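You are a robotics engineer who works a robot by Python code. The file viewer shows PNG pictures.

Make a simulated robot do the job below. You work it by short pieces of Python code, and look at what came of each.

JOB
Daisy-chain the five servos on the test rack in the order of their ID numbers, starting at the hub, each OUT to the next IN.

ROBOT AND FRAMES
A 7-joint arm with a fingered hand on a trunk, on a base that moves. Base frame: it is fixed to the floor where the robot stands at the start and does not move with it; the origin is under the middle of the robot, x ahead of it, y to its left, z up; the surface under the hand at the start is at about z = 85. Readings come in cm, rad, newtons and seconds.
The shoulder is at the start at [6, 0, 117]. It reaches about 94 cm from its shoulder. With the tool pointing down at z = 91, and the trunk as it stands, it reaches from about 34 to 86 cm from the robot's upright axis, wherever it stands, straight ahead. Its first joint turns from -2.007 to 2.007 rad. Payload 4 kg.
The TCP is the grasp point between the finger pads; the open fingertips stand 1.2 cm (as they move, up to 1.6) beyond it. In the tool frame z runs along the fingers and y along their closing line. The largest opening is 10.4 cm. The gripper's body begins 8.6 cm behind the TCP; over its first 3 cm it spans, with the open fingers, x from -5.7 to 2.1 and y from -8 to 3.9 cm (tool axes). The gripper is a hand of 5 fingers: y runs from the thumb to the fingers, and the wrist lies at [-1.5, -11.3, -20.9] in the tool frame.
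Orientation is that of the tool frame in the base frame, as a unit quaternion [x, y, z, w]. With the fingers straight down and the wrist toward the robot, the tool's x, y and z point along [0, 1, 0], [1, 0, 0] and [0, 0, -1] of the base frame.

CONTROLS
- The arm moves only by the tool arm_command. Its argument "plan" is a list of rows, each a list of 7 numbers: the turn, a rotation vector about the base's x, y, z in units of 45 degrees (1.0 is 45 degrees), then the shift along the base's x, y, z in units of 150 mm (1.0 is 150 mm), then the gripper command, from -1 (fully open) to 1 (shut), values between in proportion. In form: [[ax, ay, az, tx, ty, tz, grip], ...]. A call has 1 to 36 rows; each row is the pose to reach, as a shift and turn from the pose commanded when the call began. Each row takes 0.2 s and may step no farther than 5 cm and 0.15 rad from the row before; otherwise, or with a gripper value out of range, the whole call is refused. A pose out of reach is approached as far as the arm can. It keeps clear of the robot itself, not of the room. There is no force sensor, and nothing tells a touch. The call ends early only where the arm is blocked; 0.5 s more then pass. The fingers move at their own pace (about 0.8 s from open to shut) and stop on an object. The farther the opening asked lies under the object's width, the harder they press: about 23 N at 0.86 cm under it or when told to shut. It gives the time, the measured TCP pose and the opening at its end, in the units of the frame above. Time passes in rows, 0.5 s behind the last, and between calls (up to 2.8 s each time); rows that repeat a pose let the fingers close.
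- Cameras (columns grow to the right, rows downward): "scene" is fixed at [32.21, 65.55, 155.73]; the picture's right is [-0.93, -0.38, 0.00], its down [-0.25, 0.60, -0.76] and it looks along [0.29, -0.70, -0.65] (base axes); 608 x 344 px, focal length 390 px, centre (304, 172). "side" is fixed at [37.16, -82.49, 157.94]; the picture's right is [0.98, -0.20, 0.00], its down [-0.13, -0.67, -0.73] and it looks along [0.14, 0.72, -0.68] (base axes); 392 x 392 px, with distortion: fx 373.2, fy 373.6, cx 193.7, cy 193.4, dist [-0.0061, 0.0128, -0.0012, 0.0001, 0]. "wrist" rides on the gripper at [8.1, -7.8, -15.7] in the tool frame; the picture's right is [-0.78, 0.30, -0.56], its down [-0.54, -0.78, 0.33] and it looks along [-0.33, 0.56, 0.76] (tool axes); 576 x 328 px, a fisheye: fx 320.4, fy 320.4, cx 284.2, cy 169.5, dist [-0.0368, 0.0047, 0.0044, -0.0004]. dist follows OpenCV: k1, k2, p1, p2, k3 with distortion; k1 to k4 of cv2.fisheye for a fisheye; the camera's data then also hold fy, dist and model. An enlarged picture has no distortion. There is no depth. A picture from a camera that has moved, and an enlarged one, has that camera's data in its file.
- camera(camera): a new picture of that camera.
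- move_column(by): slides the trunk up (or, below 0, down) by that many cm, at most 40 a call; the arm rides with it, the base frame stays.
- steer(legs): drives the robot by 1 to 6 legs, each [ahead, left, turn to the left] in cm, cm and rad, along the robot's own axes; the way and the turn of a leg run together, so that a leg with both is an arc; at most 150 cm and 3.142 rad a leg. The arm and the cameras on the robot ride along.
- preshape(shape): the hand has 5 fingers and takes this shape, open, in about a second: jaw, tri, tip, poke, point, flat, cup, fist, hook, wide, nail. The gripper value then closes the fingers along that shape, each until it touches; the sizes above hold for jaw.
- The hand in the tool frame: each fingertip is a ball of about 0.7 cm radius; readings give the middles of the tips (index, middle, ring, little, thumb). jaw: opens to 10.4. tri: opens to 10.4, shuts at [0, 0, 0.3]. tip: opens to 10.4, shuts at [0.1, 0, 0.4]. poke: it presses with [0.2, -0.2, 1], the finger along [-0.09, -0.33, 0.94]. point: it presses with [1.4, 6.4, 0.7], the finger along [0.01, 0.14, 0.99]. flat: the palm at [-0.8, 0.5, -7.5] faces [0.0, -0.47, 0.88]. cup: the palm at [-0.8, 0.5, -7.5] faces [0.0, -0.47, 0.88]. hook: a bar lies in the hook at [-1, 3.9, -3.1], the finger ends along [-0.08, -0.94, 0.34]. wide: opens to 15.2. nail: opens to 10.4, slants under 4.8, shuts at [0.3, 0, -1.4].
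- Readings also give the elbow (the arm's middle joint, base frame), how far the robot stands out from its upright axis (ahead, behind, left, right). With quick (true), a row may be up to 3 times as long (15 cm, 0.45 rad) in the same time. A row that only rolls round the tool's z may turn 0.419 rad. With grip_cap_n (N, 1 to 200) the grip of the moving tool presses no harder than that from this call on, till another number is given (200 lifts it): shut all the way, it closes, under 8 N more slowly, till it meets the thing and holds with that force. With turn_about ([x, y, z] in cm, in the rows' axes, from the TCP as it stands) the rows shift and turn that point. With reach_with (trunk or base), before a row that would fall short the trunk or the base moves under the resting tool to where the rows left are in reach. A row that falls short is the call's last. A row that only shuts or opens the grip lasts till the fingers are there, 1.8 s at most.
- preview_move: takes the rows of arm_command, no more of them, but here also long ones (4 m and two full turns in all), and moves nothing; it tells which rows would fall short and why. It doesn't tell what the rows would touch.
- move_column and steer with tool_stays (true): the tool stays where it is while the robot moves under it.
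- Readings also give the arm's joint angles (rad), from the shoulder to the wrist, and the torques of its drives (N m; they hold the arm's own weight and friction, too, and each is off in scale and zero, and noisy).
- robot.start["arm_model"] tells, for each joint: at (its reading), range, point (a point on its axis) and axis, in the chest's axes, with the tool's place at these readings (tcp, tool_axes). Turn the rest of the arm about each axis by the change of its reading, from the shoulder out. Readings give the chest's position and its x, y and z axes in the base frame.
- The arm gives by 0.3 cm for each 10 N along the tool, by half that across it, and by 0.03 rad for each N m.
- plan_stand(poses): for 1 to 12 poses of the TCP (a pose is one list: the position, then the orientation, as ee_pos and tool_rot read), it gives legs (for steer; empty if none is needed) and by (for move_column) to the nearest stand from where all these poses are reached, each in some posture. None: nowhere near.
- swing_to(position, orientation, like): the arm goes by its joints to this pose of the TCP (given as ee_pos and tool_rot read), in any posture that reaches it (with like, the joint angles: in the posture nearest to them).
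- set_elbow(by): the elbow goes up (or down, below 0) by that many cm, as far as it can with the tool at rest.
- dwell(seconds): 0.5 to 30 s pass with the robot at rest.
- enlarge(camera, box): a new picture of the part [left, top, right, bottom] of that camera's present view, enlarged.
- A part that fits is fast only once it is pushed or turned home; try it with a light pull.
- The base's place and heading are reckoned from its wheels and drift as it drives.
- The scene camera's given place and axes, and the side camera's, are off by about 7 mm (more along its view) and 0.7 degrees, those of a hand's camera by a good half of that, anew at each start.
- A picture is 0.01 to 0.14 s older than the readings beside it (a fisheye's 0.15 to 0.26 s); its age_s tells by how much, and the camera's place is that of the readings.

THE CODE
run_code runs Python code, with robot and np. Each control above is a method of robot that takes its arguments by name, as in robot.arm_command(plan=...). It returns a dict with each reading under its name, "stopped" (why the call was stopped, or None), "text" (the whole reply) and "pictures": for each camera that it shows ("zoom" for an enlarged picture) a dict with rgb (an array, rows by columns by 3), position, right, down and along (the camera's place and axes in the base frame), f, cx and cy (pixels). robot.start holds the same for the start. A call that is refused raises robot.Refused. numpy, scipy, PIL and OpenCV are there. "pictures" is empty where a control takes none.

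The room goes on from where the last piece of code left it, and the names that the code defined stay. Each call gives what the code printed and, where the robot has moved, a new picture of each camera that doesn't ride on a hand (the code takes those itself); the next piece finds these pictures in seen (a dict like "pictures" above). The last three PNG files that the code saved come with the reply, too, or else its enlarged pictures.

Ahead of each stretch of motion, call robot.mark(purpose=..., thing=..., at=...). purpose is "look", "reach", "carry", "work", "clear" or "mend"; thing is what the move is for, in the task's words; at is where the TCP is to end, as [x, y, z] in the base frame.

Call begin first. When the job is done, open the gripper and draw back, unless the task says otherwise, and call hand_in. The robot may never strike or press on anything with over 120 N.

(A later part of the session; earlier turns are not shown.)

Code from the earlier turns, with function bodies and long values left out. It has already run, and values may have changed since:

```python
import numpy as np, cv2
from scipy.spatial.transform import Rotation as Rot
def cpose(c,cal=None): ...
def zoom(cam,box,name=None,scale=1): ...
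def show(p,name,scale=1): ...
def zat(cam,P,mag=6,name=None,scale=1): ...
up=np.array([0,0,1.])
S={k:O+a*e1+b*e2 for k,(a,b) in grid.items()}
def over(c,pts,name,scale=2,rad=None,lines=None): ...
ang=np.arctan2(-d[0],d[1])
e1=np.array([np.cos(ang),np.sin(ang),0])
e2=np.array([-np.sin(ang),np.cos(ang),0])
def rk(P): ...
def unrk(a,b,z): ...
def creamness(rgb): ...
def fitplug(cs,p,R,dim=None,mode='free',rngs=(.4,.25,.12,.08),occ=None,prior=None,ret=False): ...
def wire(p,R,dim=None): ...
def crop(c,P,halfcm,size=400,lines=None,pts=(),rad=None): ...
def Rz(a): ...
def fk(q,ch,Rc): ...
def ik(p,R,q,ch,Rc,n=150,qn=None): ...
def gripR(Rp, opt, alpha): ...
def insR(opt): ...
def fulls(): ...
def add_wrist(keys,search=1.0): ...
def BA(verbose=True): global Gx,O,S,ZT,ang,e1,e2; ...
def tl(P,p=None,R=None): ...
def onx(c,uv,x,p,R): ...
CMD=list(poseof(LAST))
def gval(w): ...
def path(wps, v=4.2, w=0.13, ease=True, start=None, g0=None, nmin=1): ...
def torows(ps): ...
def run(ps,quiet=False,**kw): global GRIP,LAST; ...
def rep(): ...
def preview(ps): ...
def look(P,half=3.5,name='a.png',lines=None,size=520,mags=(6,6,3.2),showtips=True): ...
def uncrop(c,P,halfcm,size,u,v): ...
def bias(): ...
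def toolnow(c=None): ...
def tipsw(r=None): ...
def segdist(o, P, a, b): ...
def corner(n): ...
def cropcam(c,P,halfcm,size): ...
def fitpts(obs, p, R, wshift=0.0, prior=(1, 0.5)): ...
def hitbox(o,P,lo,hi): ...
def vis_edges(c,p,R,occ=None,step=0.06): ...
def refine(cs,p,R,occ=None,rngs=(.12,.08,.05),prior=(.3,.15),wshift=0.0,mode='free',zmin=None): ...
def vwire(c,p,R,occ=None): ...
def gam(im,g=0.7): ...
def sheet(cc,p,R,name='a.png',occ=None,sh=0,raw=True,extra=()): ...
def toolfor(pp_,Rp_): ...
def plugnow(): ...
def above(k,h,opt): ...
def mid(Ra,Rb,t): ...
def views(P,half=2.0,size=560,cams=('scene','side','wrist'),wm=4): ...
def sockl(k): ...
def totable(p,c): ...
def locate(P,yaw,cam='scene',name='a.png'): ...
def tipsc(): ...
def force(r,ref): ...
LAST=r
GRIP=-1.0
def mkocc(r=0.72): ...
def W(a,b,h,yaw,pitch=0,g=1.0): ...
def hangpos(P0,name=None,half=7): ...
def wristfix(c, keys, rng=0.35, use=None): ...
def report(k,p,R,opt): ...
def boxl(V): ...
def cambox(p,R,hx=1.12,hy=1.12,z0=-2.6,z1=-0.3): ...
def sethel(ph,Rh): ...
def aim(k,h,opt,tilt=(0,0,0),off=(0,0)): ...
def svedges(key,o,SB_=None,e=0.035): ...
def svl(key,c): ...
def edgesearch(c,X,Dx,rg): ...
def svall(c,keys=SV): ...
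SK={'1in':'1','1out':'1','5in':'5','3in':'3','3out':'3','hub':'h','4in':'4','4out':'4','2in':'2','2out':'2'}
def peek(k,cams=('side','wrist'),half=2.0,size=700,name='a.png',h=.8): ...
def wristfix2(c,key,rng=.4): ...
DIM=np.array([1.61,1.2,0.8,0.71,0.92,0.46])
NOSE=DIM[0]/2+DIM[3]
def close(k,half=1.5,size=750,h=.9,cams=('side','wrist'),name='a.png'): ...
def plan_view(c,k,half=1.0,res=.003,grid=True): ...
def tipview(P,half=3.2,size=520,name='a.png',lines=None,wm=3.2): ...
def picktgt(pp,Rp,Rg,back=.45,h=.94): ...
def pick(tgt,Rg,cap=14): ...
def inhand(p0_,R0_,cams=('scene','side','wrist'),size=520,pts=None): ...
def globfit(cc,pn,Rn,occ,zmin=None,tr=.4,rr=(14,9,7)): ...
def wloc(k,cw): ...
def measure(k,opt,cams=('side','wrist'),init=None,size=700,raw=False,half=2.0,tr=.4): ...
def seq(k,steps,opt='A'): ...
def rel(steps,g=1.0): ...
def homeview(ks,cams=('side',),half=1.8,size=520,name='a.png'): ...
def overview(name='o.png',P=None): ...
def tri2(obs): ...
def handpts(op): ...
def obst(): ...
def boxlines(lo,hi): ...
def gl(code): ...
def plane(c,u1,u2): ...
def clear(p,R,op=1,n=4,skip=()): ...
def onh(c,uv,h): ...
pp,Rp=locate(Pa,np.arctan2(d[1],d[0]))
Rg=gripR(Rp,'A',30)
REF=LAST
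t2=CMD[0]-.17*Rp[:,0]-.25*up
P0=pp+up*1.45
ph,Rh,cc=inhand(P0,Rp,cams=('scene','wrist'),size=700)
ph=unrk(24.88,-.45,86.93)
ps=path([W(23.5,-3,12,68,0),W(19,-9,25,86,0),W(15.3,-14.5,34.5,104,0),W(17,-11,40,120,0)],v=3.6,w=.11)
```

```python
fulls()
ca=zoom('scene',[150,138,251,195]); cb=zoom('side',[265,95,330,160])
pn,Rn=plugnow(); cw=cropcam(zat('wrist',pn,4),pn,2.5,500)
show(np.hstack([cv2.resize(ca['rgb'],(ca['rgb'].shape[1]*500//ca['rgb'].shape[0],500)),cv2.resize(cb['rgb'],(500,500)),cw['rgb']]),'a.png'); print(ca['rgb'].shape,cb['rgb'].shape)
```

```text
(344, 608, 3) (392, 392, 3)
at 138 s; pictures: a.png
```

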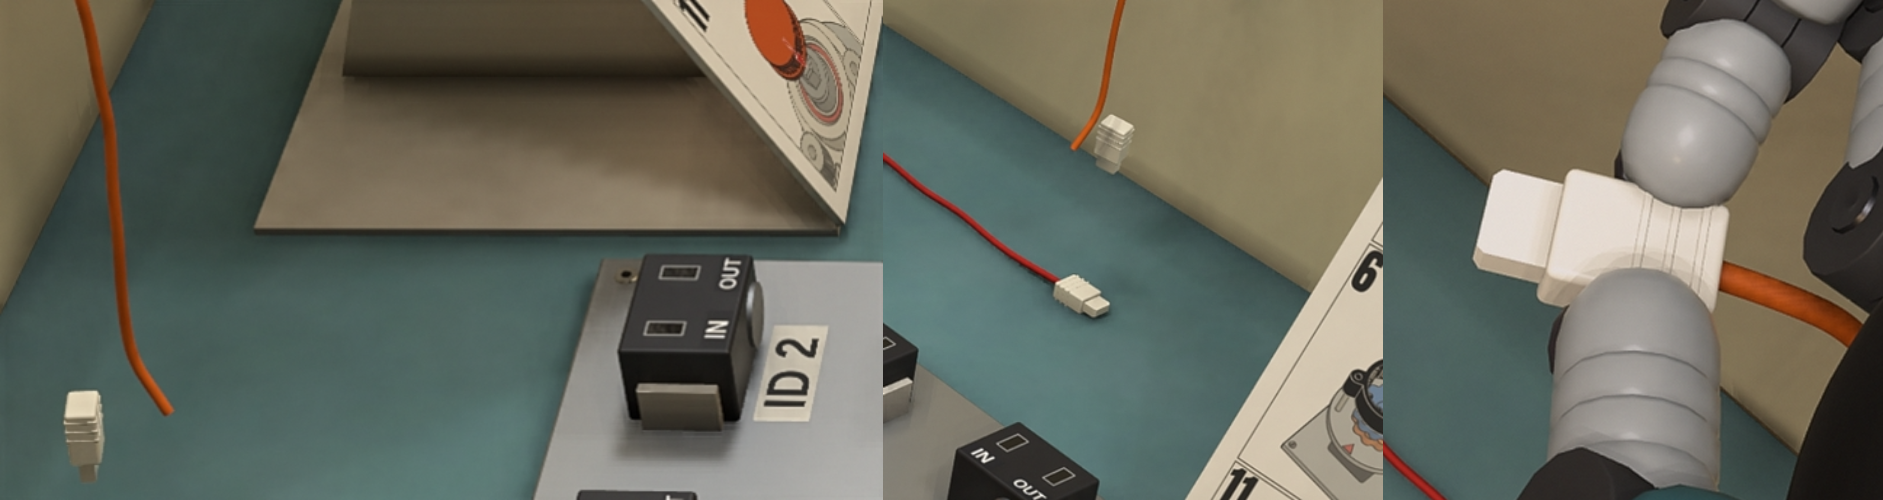

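```python
ims=[]
for i in range(2):
    ca=zoom('scene',[140,128,261,196]); cb=zoom('side',[265,95,330,160])
    ims.append(np.hstack([cv2.resize(ca['rgb'],(ca['rgb'].shape[1]*400//ca['rgb'].shape[0],400)),cv2.resize(cb['rgb'],(400,400))]))
show(np.vstack(ims),'a.png'); print({k:v for k,v in ca.items() if k!='rgb'})
```

```text
{'position': array([ 32.21,  65.55, 155.73]), 'right': array([-0.925, -0.379,  0.   ]), 'down': array([-0.247,  0.602, -0.759]), 'along': array([ 0.288, -0.703, -0.651]), 'f': 1958.0, 'cx': 824.1, 'cy': 222.2, 'age_s': 0.119, 'name': 'scene'}
at 141 s; pictures: a.png
```

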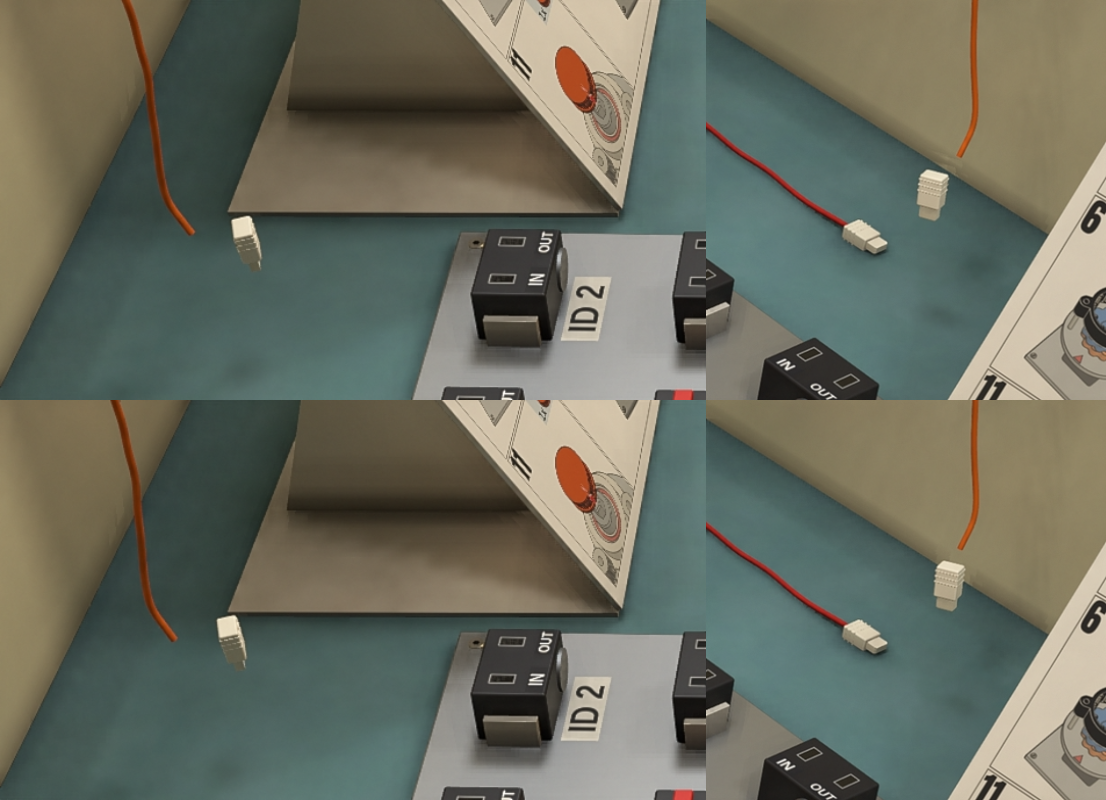

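```python
Pe,e_=tri2([(ca,(176*608/706,238*344/400)),(cb,((962-706)*392/400,149*392/400))]); print('cord end',rk(Pe),e_,'held',rk(plugnow()[0]))
pA,RA=aim('2in',.65,'A',tilt=(8,4,0),off=(-.1,.05))
p1_=path([W(17.6,13,39.5,122,0)],v=2.4,w=.11)
s_=[(1-np.cos(np.pi*(i+1)/11))/2 for i in range(11)]; pe,Re,_=W(17.6,13,38.5,122,0)
p1_=[(CMD[0]+(pe-CMD[0])*t,mid(CMD[1],Re,t),1.0) for t in s_]
p2_=path([W(17.3,12,33,122,3),W(15,4,28.5,120,15),W(12,-6.5,21,113,36),W(9.8,-15,14,103,58),(pA+up*2.5+.6*e2,mid(W(0,0,0,103,58)[1],RA,.85),1.0),(pA,RA,1.0)],v=3.2,w=.11,start=(pe,Re))
ps=p1_+p2_; print(len(ps),min(clear(p_,R_,0)[0] for p_,R_,_ in ps)); preview(ps)
robot.mark(purpose='carry',thing='orange cable plug to ID2 IN',at=[float(x) for x in pA])
run(ps)
```

```text
cord end [ 21.539 -17.293  93.953] [0.11, 0.11] held [ 17.    -11.    124.977]
30 (1.75, 'ID2', 'index')
every row is in reach
fingertips at the last pose, as now bent (base frame): [[81.8, 2.4, 91.2], [79.7, 4.2, 94.6], [79.5, 3.6, 96.4], [79.5, 3.3, 97.7], [79.6, 1.8, 91.3]]
t 150.5 tcp [  9.232 -22.167  90.51 ] err [-0.043 -0.121 -0.046] rot [ 0.08 -0.17 -0.03] w 0.68 tips [0.36, 1.01, -1.32] [0.31, -1.33, -1.5] 
 q [0.002, 0.995, -0.016, 1.691, 1.058, -0.782, -1.539] tau [-0.37, -23.75, -1.04, -3.5, -0.54, -0.64, 0.07] elbow [-18.  -6. 136.]
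["joints allow a turn about the tool's z of: [5.76, -0.524]"]
at 151 s; pictures: scene, side
```

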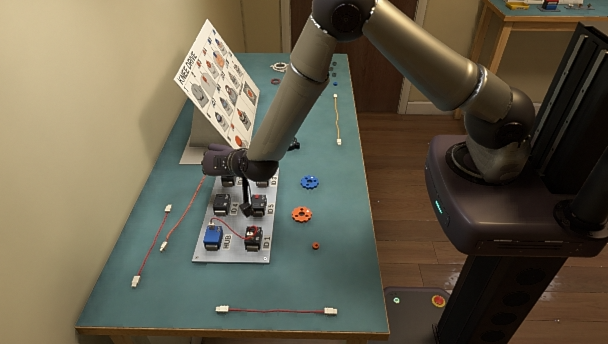

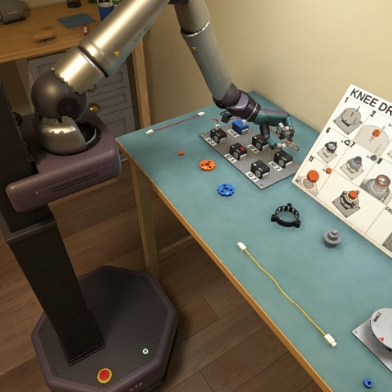

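```python
overview()
if LAST['gripper_width']>.15: ph,Rh,cc=measure('2in','A',raw=True)
```

```text
wrist shift [-0.043  0.036 -0.194] far [ 0.15  0.18 -0.09] score 0.93
wrist shift [-0.019 -0.032  0.031] score 0.15
nose tip a,b,h [-0.017  0.369  0.802] rot about a,b,z [16.2  4.3 -2.2]
{'n': [123, 110], 'med': 0.004, 'shift': array([0., 0., 0.])} -0.729
nose tip a,b,h [-0.019  0.367  0.815] rot about a,b,z [16.4  4.7 -1.7]
at 151 s; pictures: o.png, a.png
```

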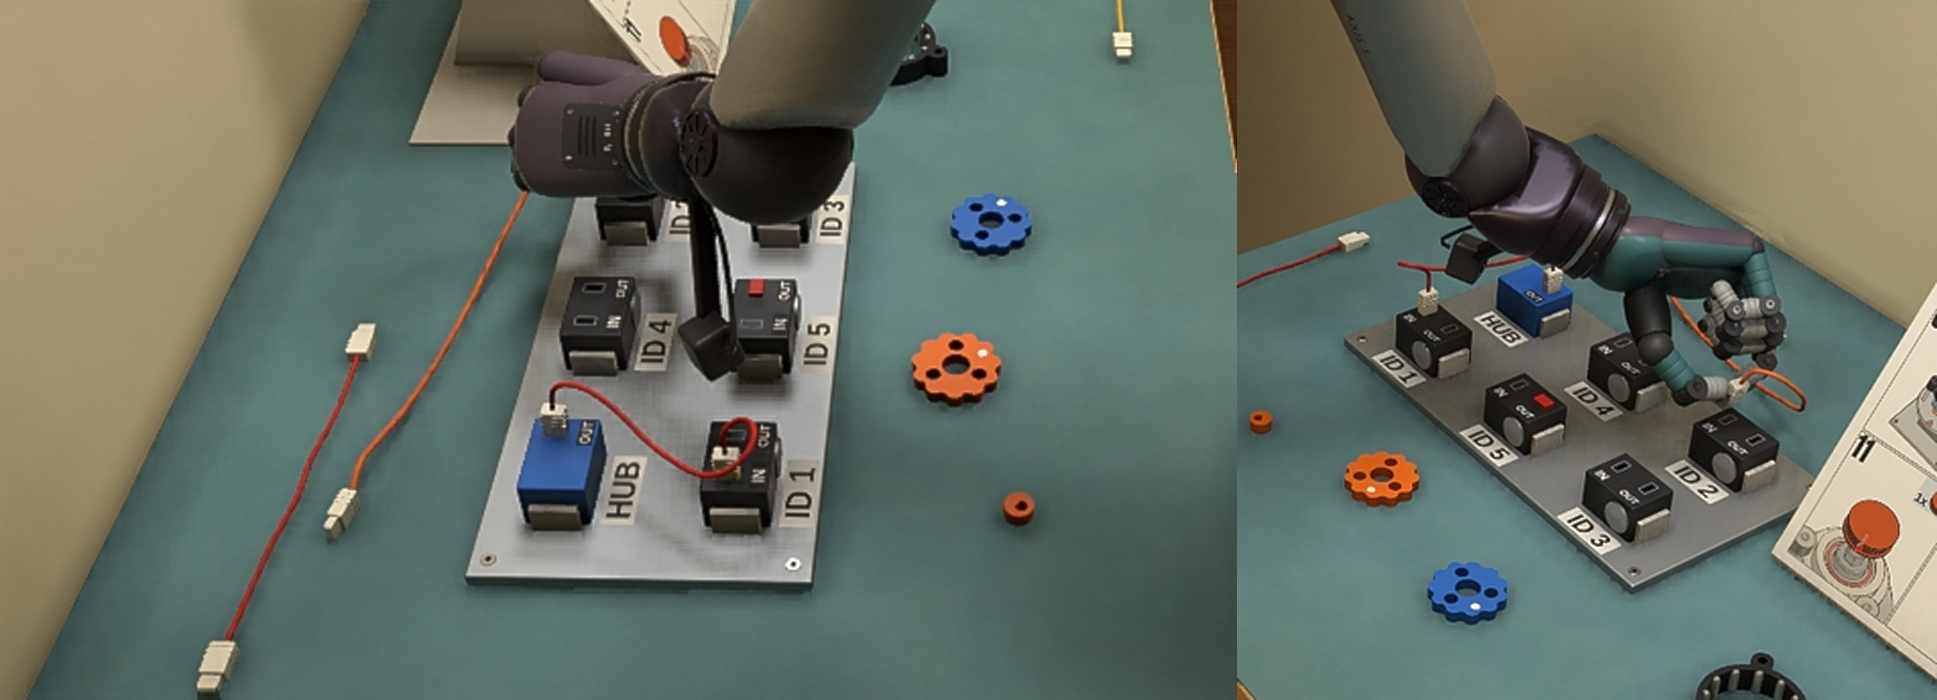

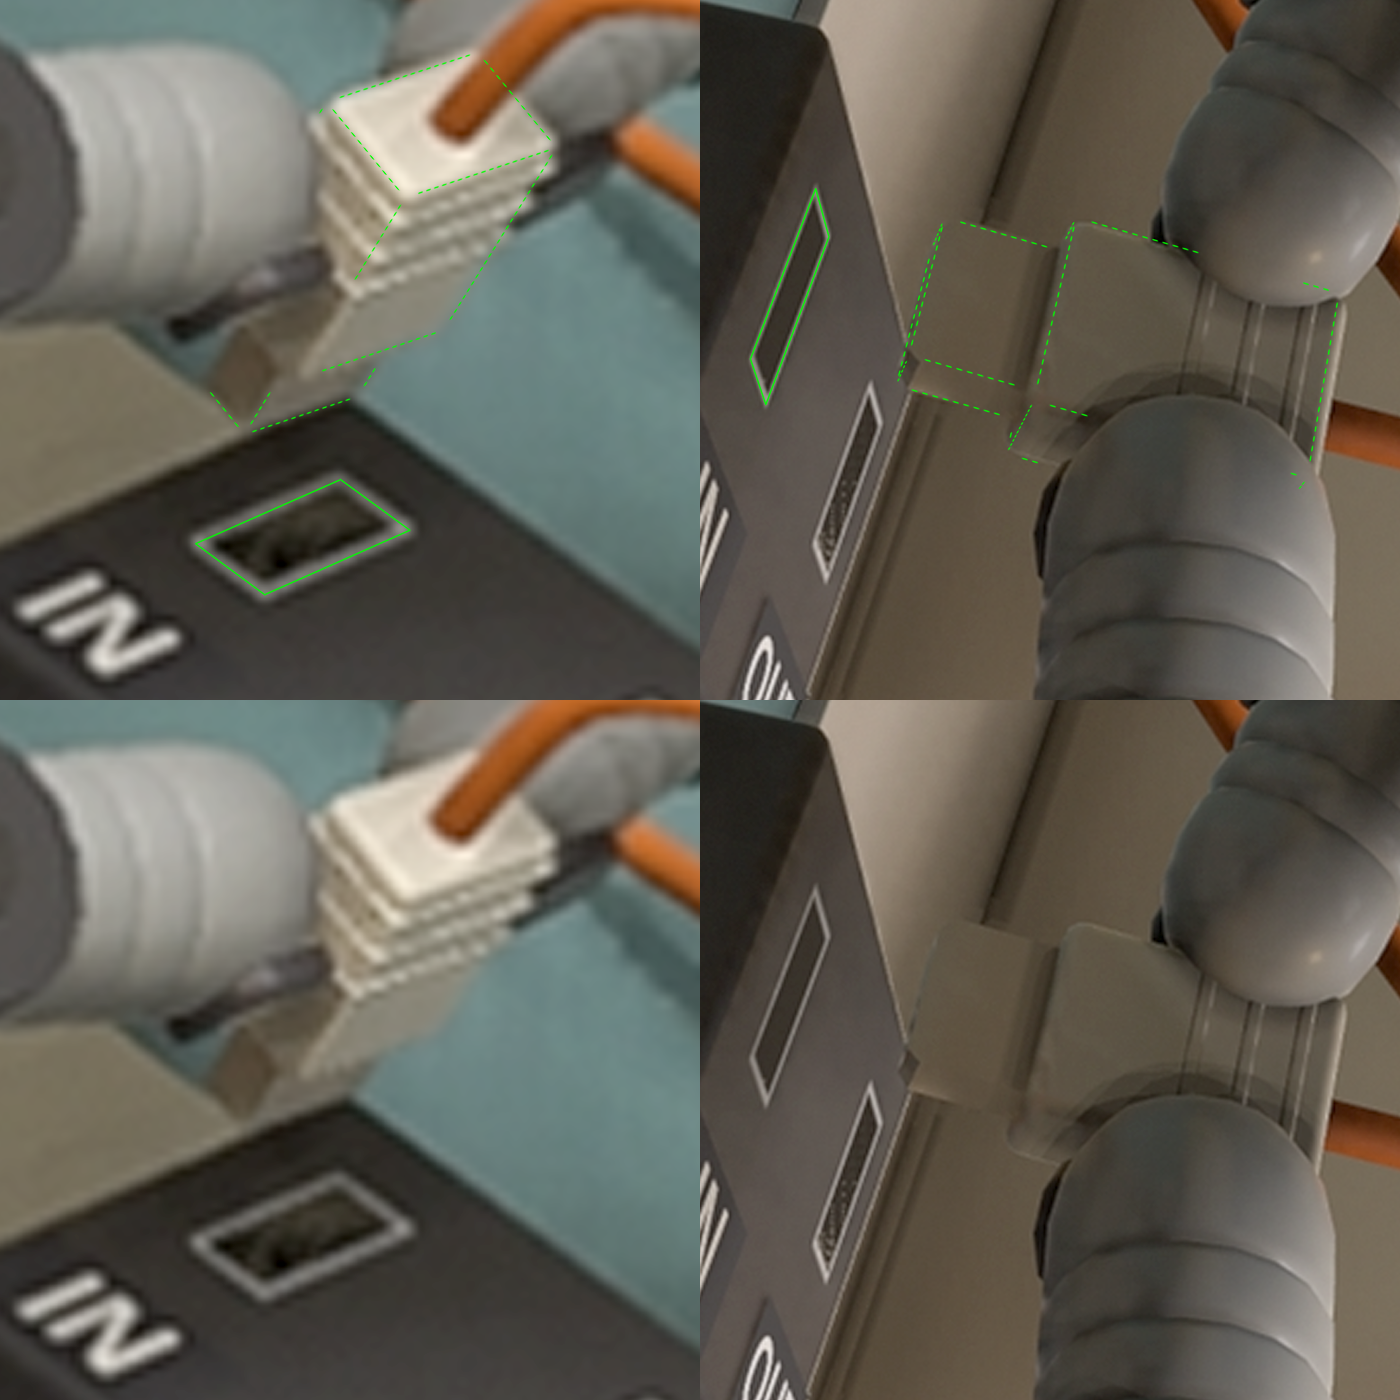

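```python
sethel(ph,Rh); REF=LAST
ps=seq('2in',[(-.07,.2,.5,(13.5,4.5,-.7)),(-.09,.12,.22,(11.5,4.5,0)),(-.09,.10,0.03,(11,4.5,0)),(-.02,.02,-.09,(11,4.5,0)),(.05,-.07,-.17,(10.5,4,0))])
print(clear(*ps[-1][:2],0),np.degrees(np.arccos(-ps[-1][1][2,2])))
robot.mark(purpose='work',thing='plug the orange cable into ID2 IN',at=[float(x) for x in ps[-1][0]])
run(ps); print(force(LAST,REF))
```

```text
[(0.79, 'ID2', 'index'), (1.21, 'ID1', 'cam'), (1.63, 'ID2h', 'thumb'), (1.84, 'p1in', 'cam')] 57.453229651912054
t 151.8 tcp [  9.29  -22.512  89.9  ] err [-0.081 -0.16   0.185] rot [-0.01  0.18  0.21] w 0.68 tips [0.36, 1.01, -1.32] [0.31, -1.33, -1.5] 
 q [-0.037, 1.054, -0.045, 1.684, 0.995, -0.869, -1.513] tau [-0.43, -22.95, -1.4, -3.04, -0.51, -0.59, 0.06] elbow [-17.  -5. 134.]
["joints allow a turn about the tool's z of: [5.411, -0.524]"]
[0.4 0.3 1. ]
at 152 s; pictures: scene, side
```

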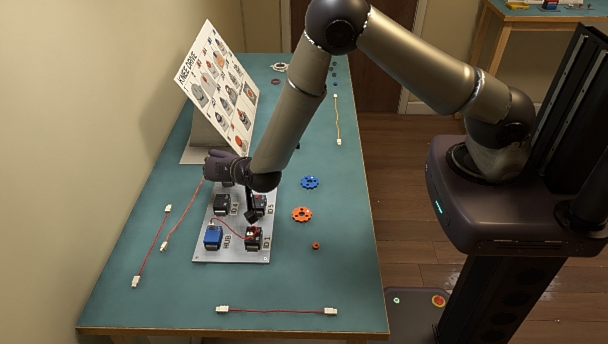

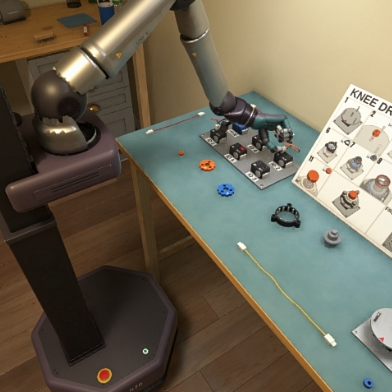

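```python
pn,Rn=plugnow()
ph,Rh,cc=measure('2in','A',raw=True,half=1.7,tr=.25,init=(pn+up*.1,Rn))
```

```text
wrist shift [-0.069 -0.004 -0.218] far [ 0.06  0.1  -0.19] score 0.83
wrist shift [ 0.025  0.031 -0.017] score 0.13
nose tip a,b,h [-0.129 -0.046  0.047] rot about a,b,z [12.7  6.5  2.3]
{'n': [119, 102], 'med': 0.004, 'shift': array([0., 0., 0.])} -0.773
nose tip a,b,h [-0.116 -0.08   0.062] rot about a,b,z [12.   5.9  1.3]
at 152 s; pictures: a.png
```

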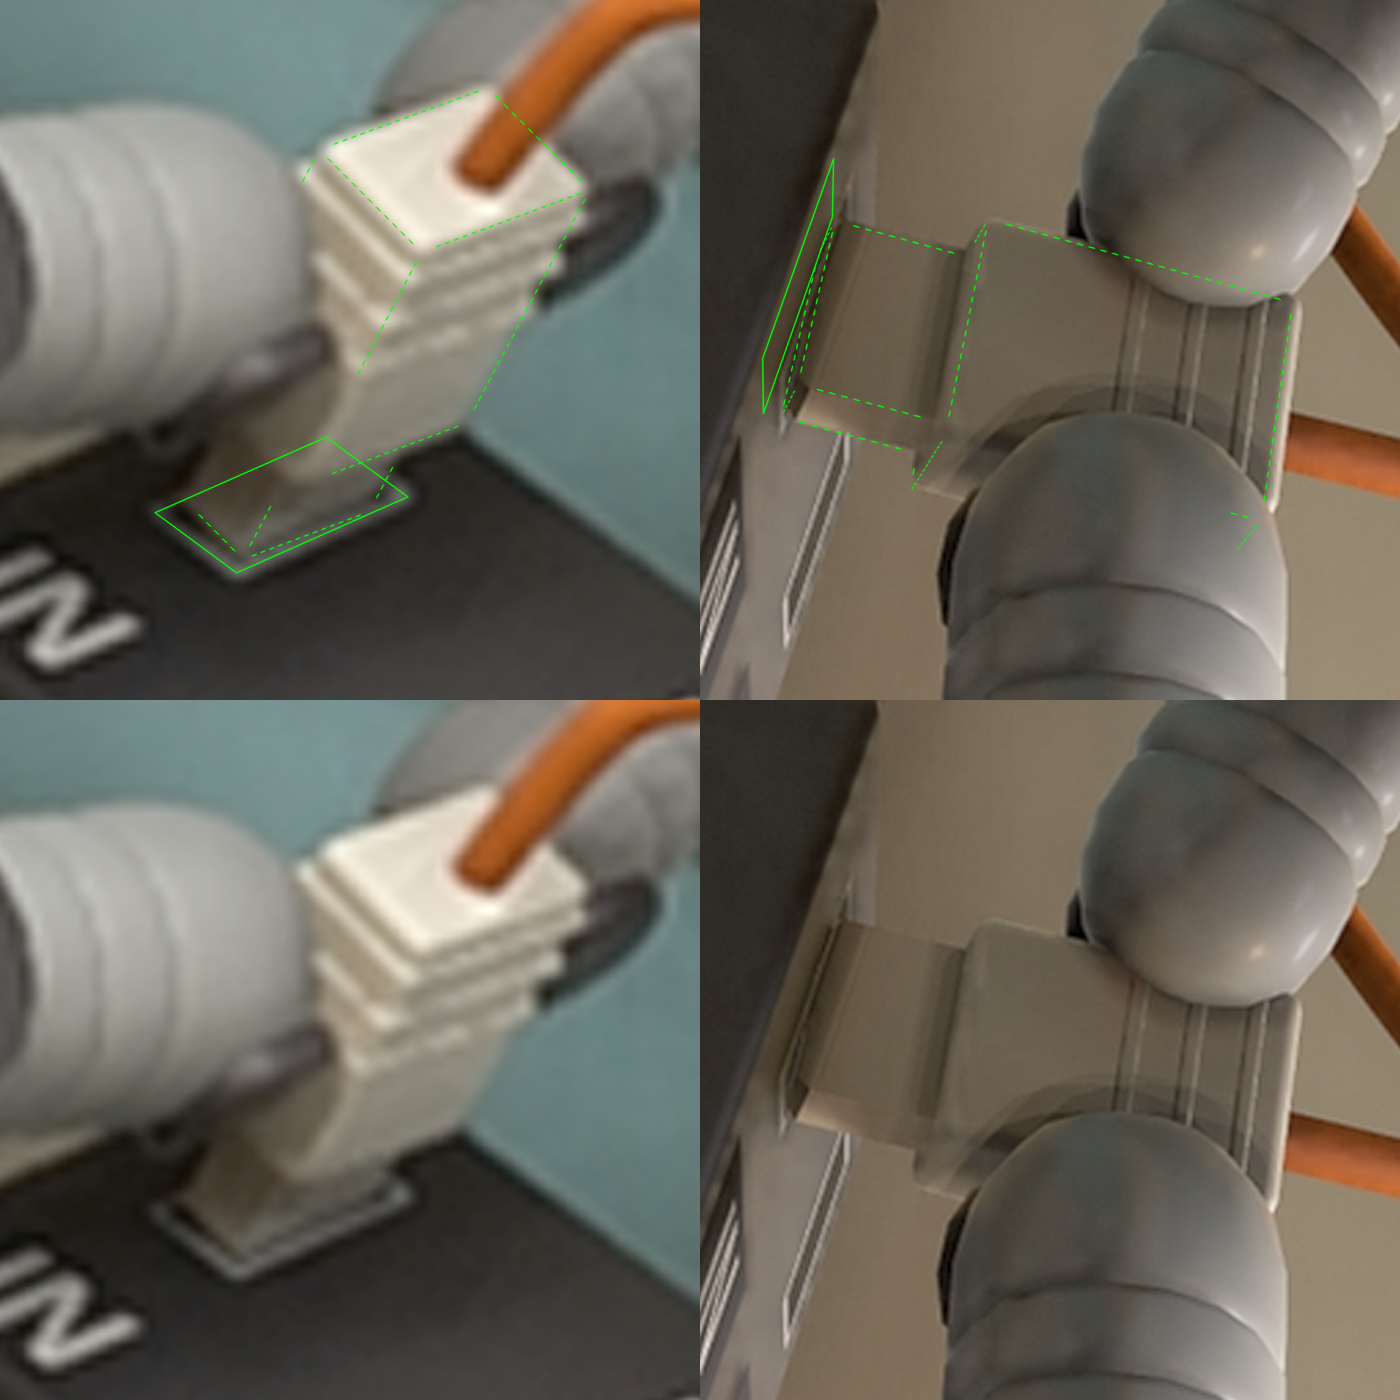

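```python
run(rel([(-.01,.04,-.12),(-.05,.11,-.24)])); print(force(LAST,REF))
run(rel([(-.02,.03,-.06),(-.09,.08,-.22),(-.15,.12,-.40)]),grip_cap_n=18); print(force(LAST,REF))
```

```text
t 152.8 tcp [  9.284 -22.198  89.71 ] err [-0.037  0.044  0.235] rot [-0.25  0.21  0.36] w 0.68 tips [0.24, 0.81, -1.3] [0.23, -1.29, -1.53] 
 q [-0.038, 1.061, -0.045, 1.682, 0.995, -0.874, -1.511] tau [-0.67, -21.61, -0.38, -2.58, -0.34, -0.27, 0.13] elbow [-17.  -5. 134.]
["joints allow a turn about the tool's z of: [5.411, -0.524]"]
[ 0.2 -0.3  3.5]
t 153.9 tcp [  9.298 -22.3    89.46 ] err [ 0.127 -0.178  0.385] rot [-0.15 -0.04  0.21] w 0.56 tips [0.41, 0.94, -1.32] [0.25, -1.15, -1.55] 
 q [-0.04, 1.066, -0.045, 1.682, 0.993, -0.88, -1.503] tau [-0.48, -19.21, 0.74, -1.64, 0.18, 0.24, 0.23] elbow [-17.  -5. 134.]
["joints allow a turn about the tool's z of: [5.236, -0.524]"]
[ 0.1 -0.4  7.7]
at 154 s; pictures: scene, side
```

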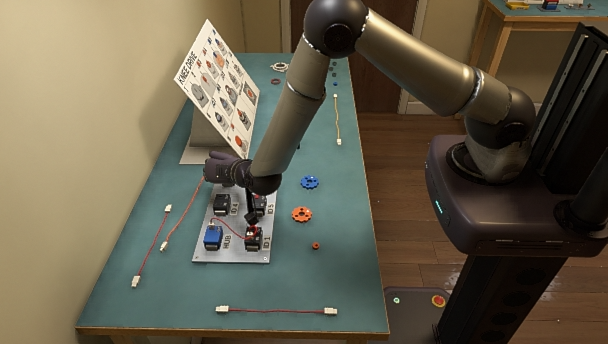

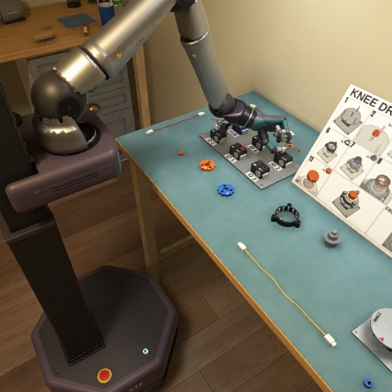

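```python
cc=peek('2in',half=1.7)
```

```text
at 154 s; pictures: a.png
```

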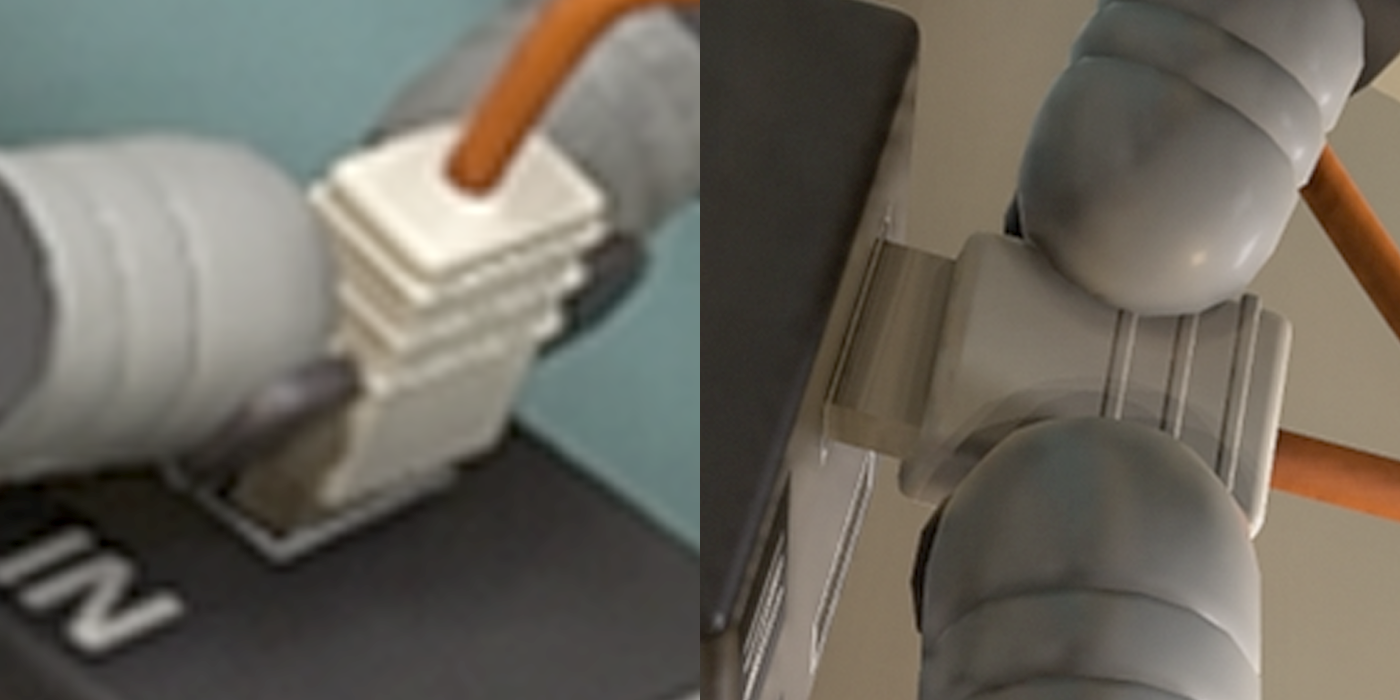

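```python
PAIR={'1in':'1out','1out':'1in','2in':'2out','2out':'2in','3in':'3out','3out':'3in','4in':'4out','4out':'4in'}
def measure2(k,opt,init,cams=('side','wrist'),half=1.7,size=700,tr=.25,raw=False,rr=(14,9,7),fix=None):
    pn,Rn=init; cc=views(S[k]+up*.8,half,size,cams=cams,wm=4.4)
    for c in cc:
        if c['name']=='wrist':
            cw=zat('wrist',S[k],2.6); sh=wristfix2(cw,SK[k])
            if fix: sh=sh+wristfix(cw,fix,rng=.16)
            c['position']=np.array(c['position'])-sh
    occ=mkocc(); zmin=S[k][2]+.08
    p_,R_,fv=globfit(cc,pn,Rn,occ,zmin,tr,rr); report(k,p_,R_,opt)
    ph,Rh,i=refine(cc,p_,R_,occ,rngs=(.05,.04),zmin=zmin); report(k,ph,Rh,opt)
    sheet(cc,ph,Rh,occ=occ,raw=raw,extra=sockl(k)+(sockl(PAIR[k]) if k in PAIR else [])); return ph,Rh,cc
def inhole(k,d,t,opt='A'):
    R_=Rot.from_rotvec(np.radians(t[0])*e1+np.radians(t[1])*e2).as_matrix()@insR(opt); return S[k]-up*d-R_[:,0]*NOSE,R_
ph,Rh,cc=measure2('2in','A',inhole('2in',.28,(10,3)),fix=['2out','2in'])
```

```text
wrist shift [-0.182 -0.066 -0.201] far [-0.05 -0.03 -0.21] score 0.85
wrist shift [0.011 0.001 0.072] score -0.03
nose tip a,b,h [-0.01   0.02  -0.322] rot about a,b,z [ 9.7  4.1 -1.5]
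nose tip a,b,h [-0.006  0.018 -0.308] rot about a,b,z [ 9.8  4.4 -2.1]
at 154 s; pictures: a.png
```

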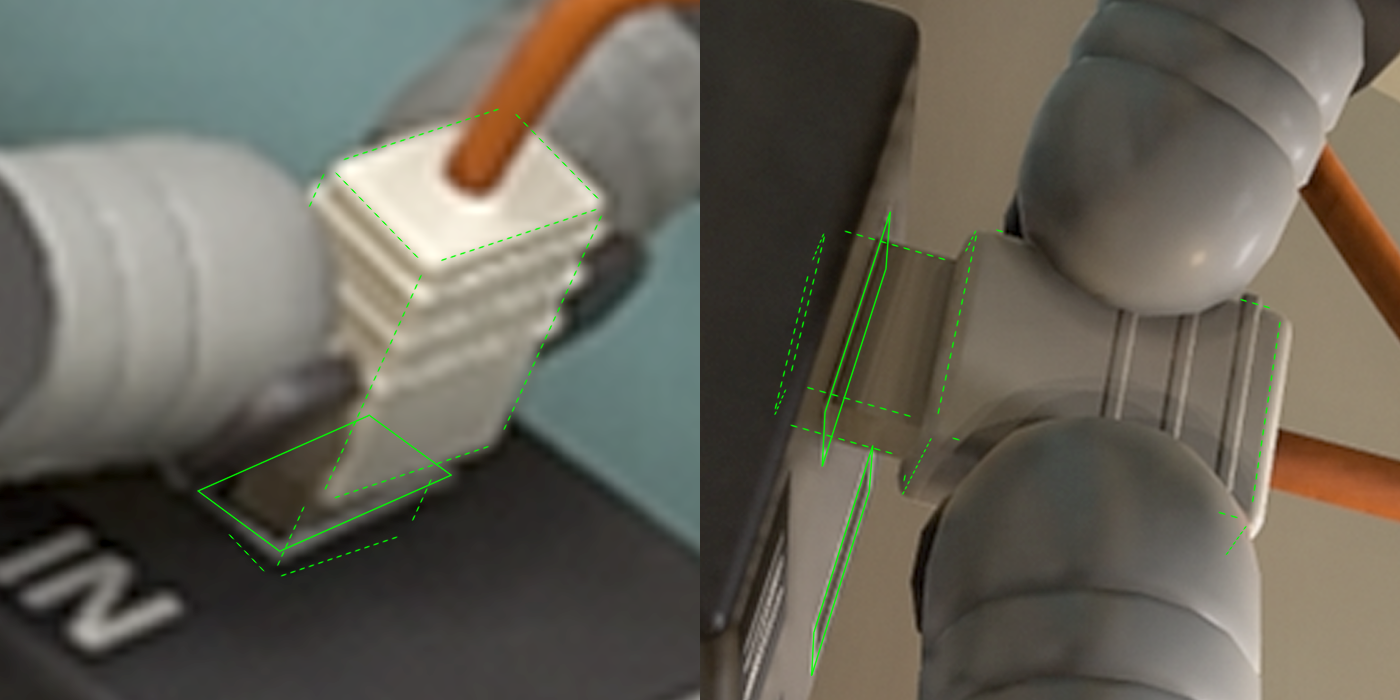

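```python
g2=gval(2.1)
ps=rel([(-.04,.2,0),(.04,.26,.3)]); ps.append((*ps[-1][:2],g2))
def regrip_pose(k,depth,al=38,off=(0,-.05),back=.45):
    Rt=gripR(insR('A'),'A',al); bm=np.array([0.2,0.0,-1.44])
    return S[k]+up*(.71-depth+.805+back)+off[0]*e1+off[1]*e2-Rt@bm,Rt
pt,Rt=regrip_pose('2in',.32)
ps+=[((ps[-1][0]+pt)/2+up*.15,mid(ps[-1][1],Rt,.5),g2),(pt,Rt,g2)]
print(np.degrees(Rot.from_matrix(Rt@CMD[1].T).magnitude()),rk(pt),rk(CMD[0]),clear(pt-up*.6,Rt,0))
run(ps); REF=LAST
```

```text
6.09798235617292 [  9.    -22.308  89.56 ] [  9.171 -22.122  89.075] [(0.12, 'ID2', 'index'), (1.13, 'ID2h', 'nails'), (1.18, 'ID2f', 'index'), (2.07, 'p1in', 'cam')]
t 156.4 tcp [  9.039 -22.413  89.66 ] err [ 0.039 -0.105  0.1  ] rot [-0.04  0.07  0.14] w 2.07 tips [0.3, 1.84, -1.29] [0.25, -1.81, -1.42] 
 q [0.0, 1.014, -0.024, 1.682, 1.054, -0.766, -1.559] tau [-0.16, -24.78, -0.62, -3.3, -0.49, -0.59, 0.08] elbow [-18.  -6. 135.]
["joints allow a turn about the tool's z of: [5.76, -0.524]"]
at 156 s; pictures: scene, side
```

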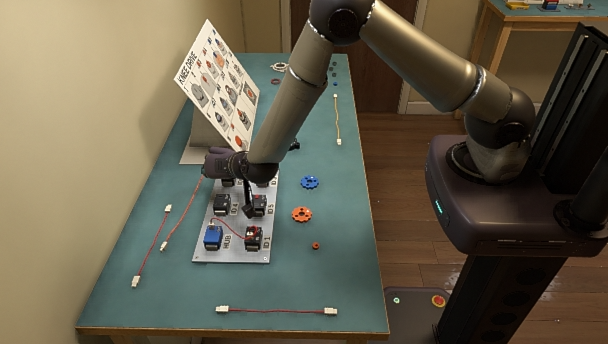

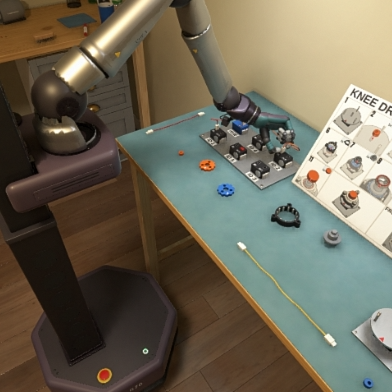

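```python
ph,Rh,cc=measure2('2in','A',inhole('2in',.3,(5,2)),fix=['2out','2in'],half=2.6)
print('tips in plug frame',(tipsc()[[0,4]]-ph)@Rh)
show(np.hstack([over(dict(c,rgb=gam(c['rgb'])),tipsc()[[0,4]],None,1,.74) for c in cc]),'b.png')
```

```text
wrist shift [-0.143 -0.009 -0.251] far [ 0.08  0.1  -0.08] score 0.86
wrist shift [-0.004 -0.014  0.034] score -0.03
nose tip a,b,h [-0.031  0.01  -0.337] rot about a,b,z [ 4.   3.3 -0.9]
nose tip a,b,h [-0.019  0.007 -0.324] rot about a,b,z [ 4.   3.  -1.2]
tips in plug frame [[-0.38  -1.764  0.054]
 [-0.306  1.888  0.048]]
at 156 s; pictures: a.png, b.png
```

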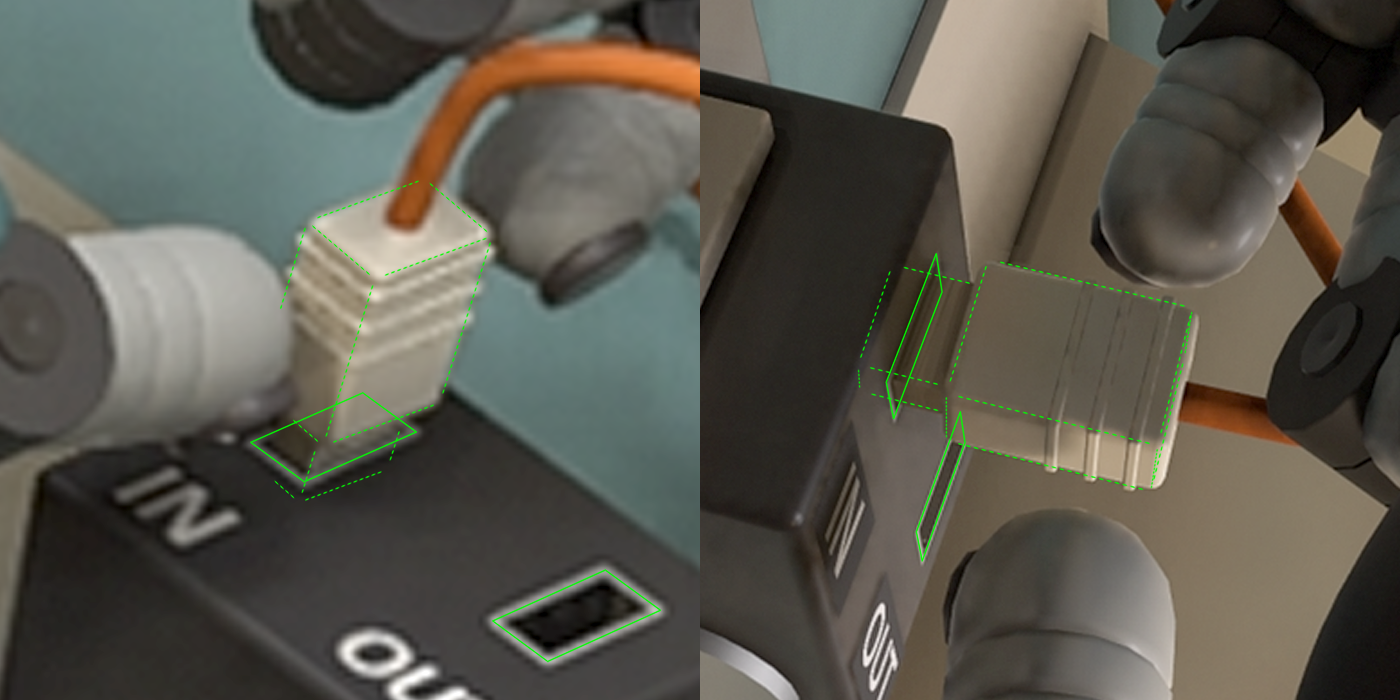

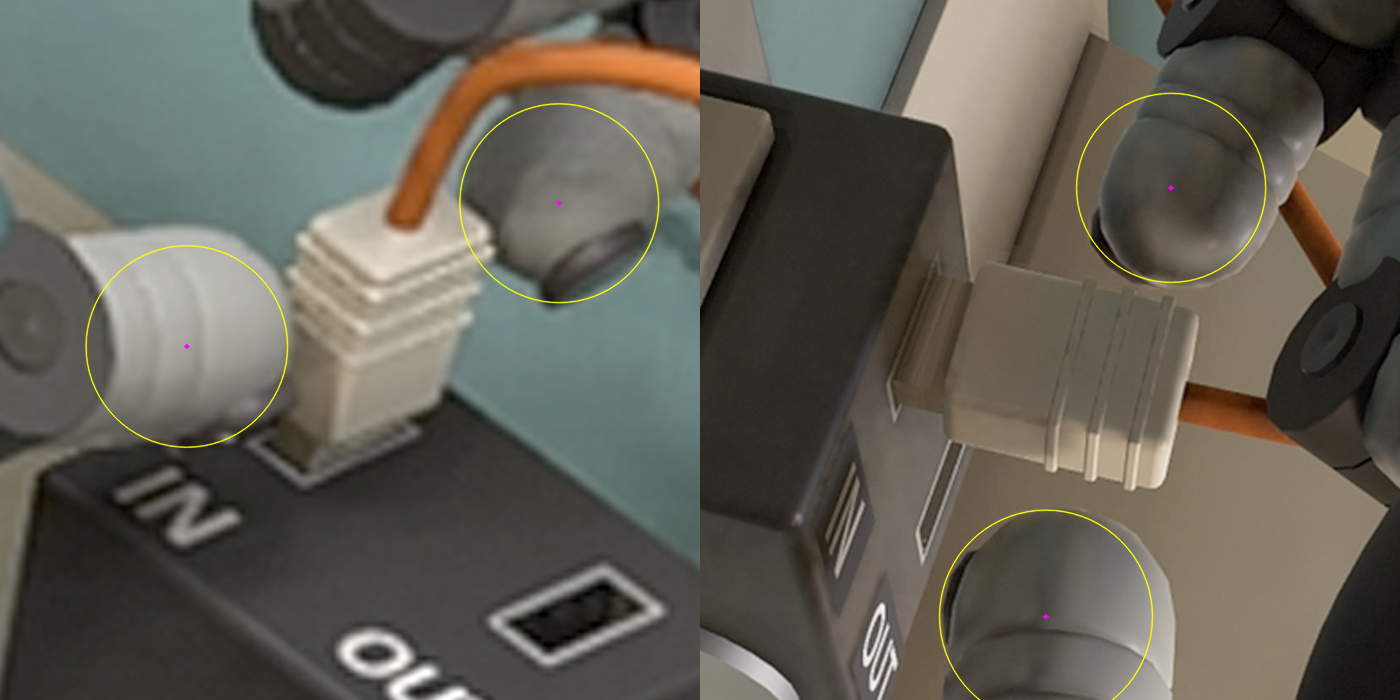

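```python
run(rel([(0,0,0),(0,.06,-.25),(-.03,.1,-.6),(-.07,.12,-.95),(-.1,.12,-1.25),(-.12,.12,-1.5)]),grip_cap_n=200); print(force(LAST,REF))
```

```text
t 158.9 tcp [  9.129 -22.32   88.85 ] err [ 0.249 -0.132  0.79 ] rot [ 0.32 -0.67 -0.02] w 0.69 tips [0.35, 0.98, -1.31] [0.05, -1.09, -1.68] 
 q [0.01, 1.044, -0.01, 1.667, 1.033, -0.787, -1.538] tau [-1.76, -13.01, 3.54, 0.68, 0.7, 1.62, 0.34] elbow [-17.  -6. 135.]
["joints allow a turn about the tool's z of: [5.76, -0.524]"]
[-3.  -1.5 21.1]
at 159 s; pictures: scene, side
```

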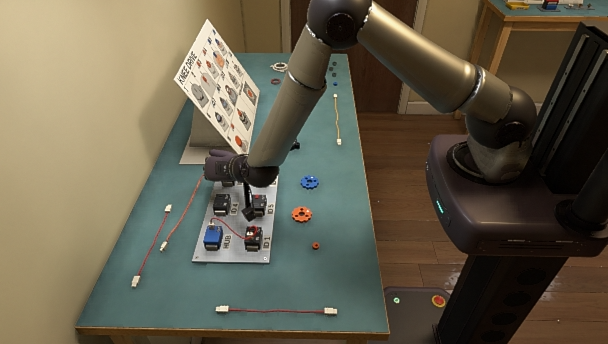

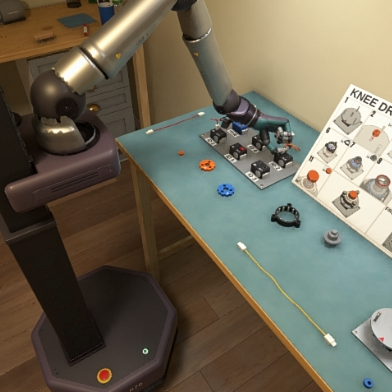

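```python
def homeview(ks,cams=('side',),half=1.8,size=520,name='a.png',extra=None):
    fulls(); ims=[]
    for k in ks:
        for cam in cams:
            c=cropcam(zat(cam,S[k]+up*.8,6 if cam!='wrist' else 4.4),S[k]+up*.8,half,size); p_,R_=above(k,-DIM[3],'A')
            ims.append(over(dict(c,rgb=gam(c['rgb'])),(),None,1,None,vwire(c,p_,R_,None) if cam!='wrist' else None))
    show(np.hstack(ims),name)
homeview(['2in'],cams=('side','wrist'),size=650)
P=unrk(19.5,0,ZT+.5); cS=cropcam(zat('scene',P,6),P,3.5,700); show(gam(cS['rgb']),'b.png')
```

```text
at 159 s; pictures: a.png, b.png
```

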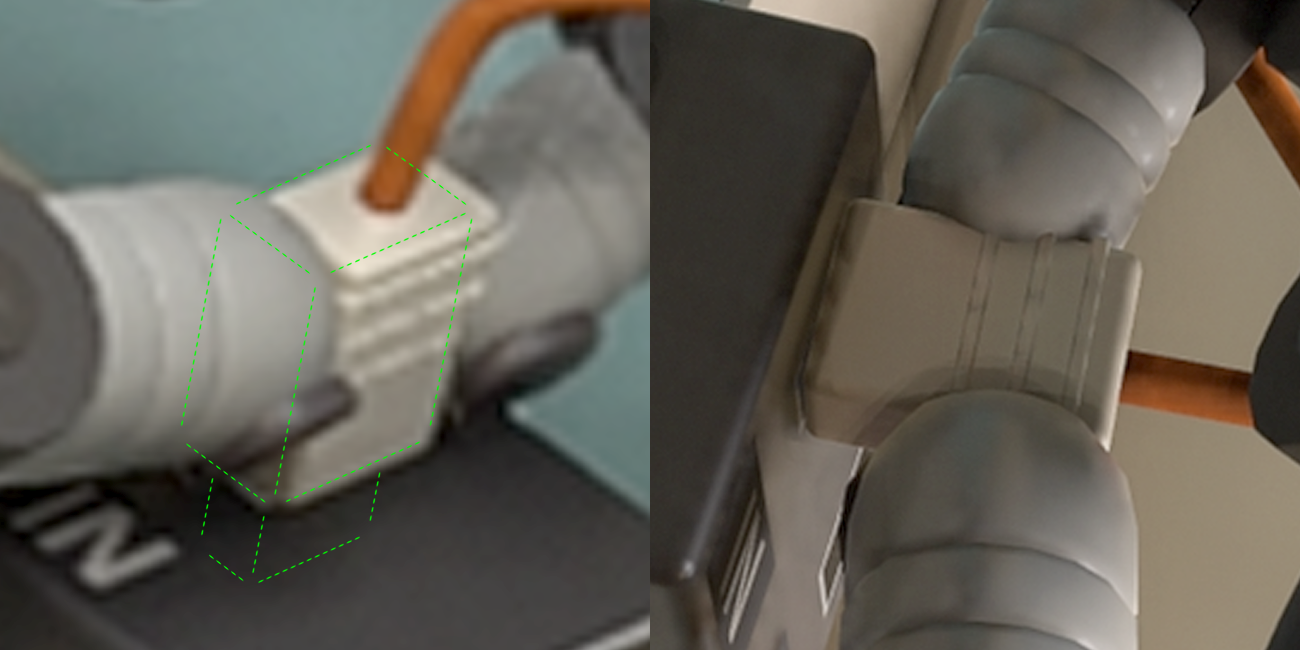

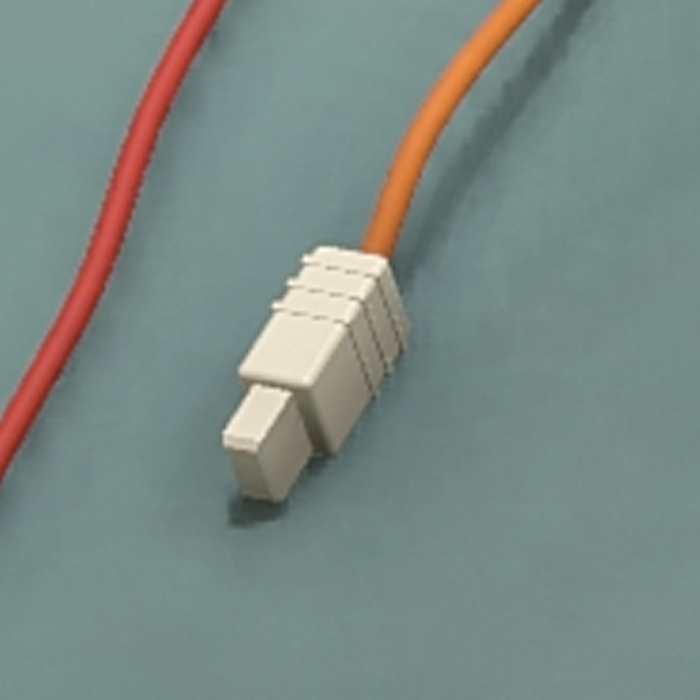

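```python
run(rel([(-.17,.09,-.05),(-.05,.06,.5),(.1,.02,1.05),(.12,.02,1.33)])); print(force(LAST,REF))
```

```text
t 160.0 tcp [  8.988 -22.243  89.27 ] err [-0.012 -0.075 -0.12 ] rot [0.26 0.06 0.17] w 0.59 tips [0.35, 0.98, -1.31] [0.3, -1.15, -1.61] 
 q [0.007, 1.023, -0.014, 1.682, 1.047, -0.775, -1.553] tau [-0.51, -27.04, -1.18, -3.21, -0.49, -1.04, -0.01] elbow [-17.  -6. 135.]
["joints allow a turn about the tool's z of: [5.76, -0.524]"]
[ 3.3 -1.4 -5.5]
at 160 s; pictures: scene, side
```

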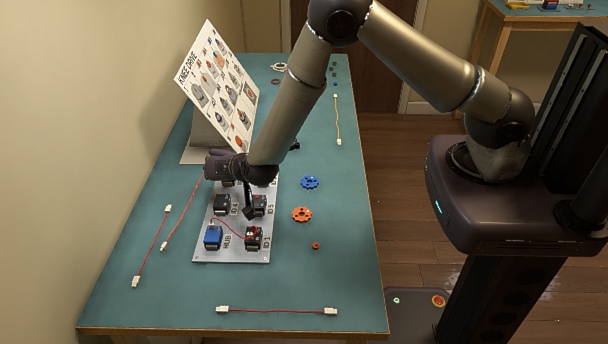

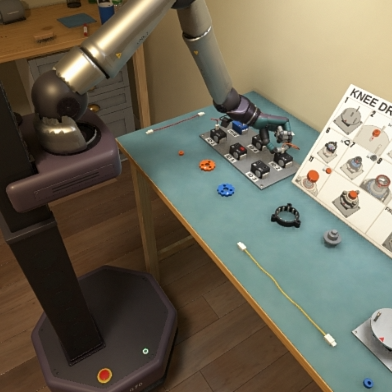

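```python
homeview(['2in'],cams=('side','wrist'),size=600)
Pa=onh(cS,(325,345),.6); Pb=onh(cS,(255,465),.6); d=Pb-Pa; RX90=Rot.from_rotvec([np.pi/2,0,0]).as_matrix()
def locate2(P,R,h,cam='scene',name='b.png'):
    fulls(); c=zat(cam,P,6); cc=[cropcam(c,P,2,480)]; p=P.copy()
    for rg in (.3,.2,.12,.08,.05):
        p,R,i=refine(cc,p,R,mode='flat',rngs=(rg,),prior=(.3,.3)); o=cpose(c)[0]; p=o+(p-o)*(ZT+h-o[2])/(p[2]-o[2])
    print('plug',rk(p),'yaw',np.degrees(np.arctan2(R[1,0],R[0,0])-ang).round(1),i); sheet(cc,p,R,name,raw=False); return p,R
pe,Re=locate2(Pa,Rz(np.arctan2(d[1],d[0]))@RX90,.6)
```

```text
plug [19.695  0.093 85.577] yaw 77.9 {'n': [190], 'med': 0.007, 'shift': array([0., 0., 0.])}
at 160 s; pictures: a.png, b.png
```

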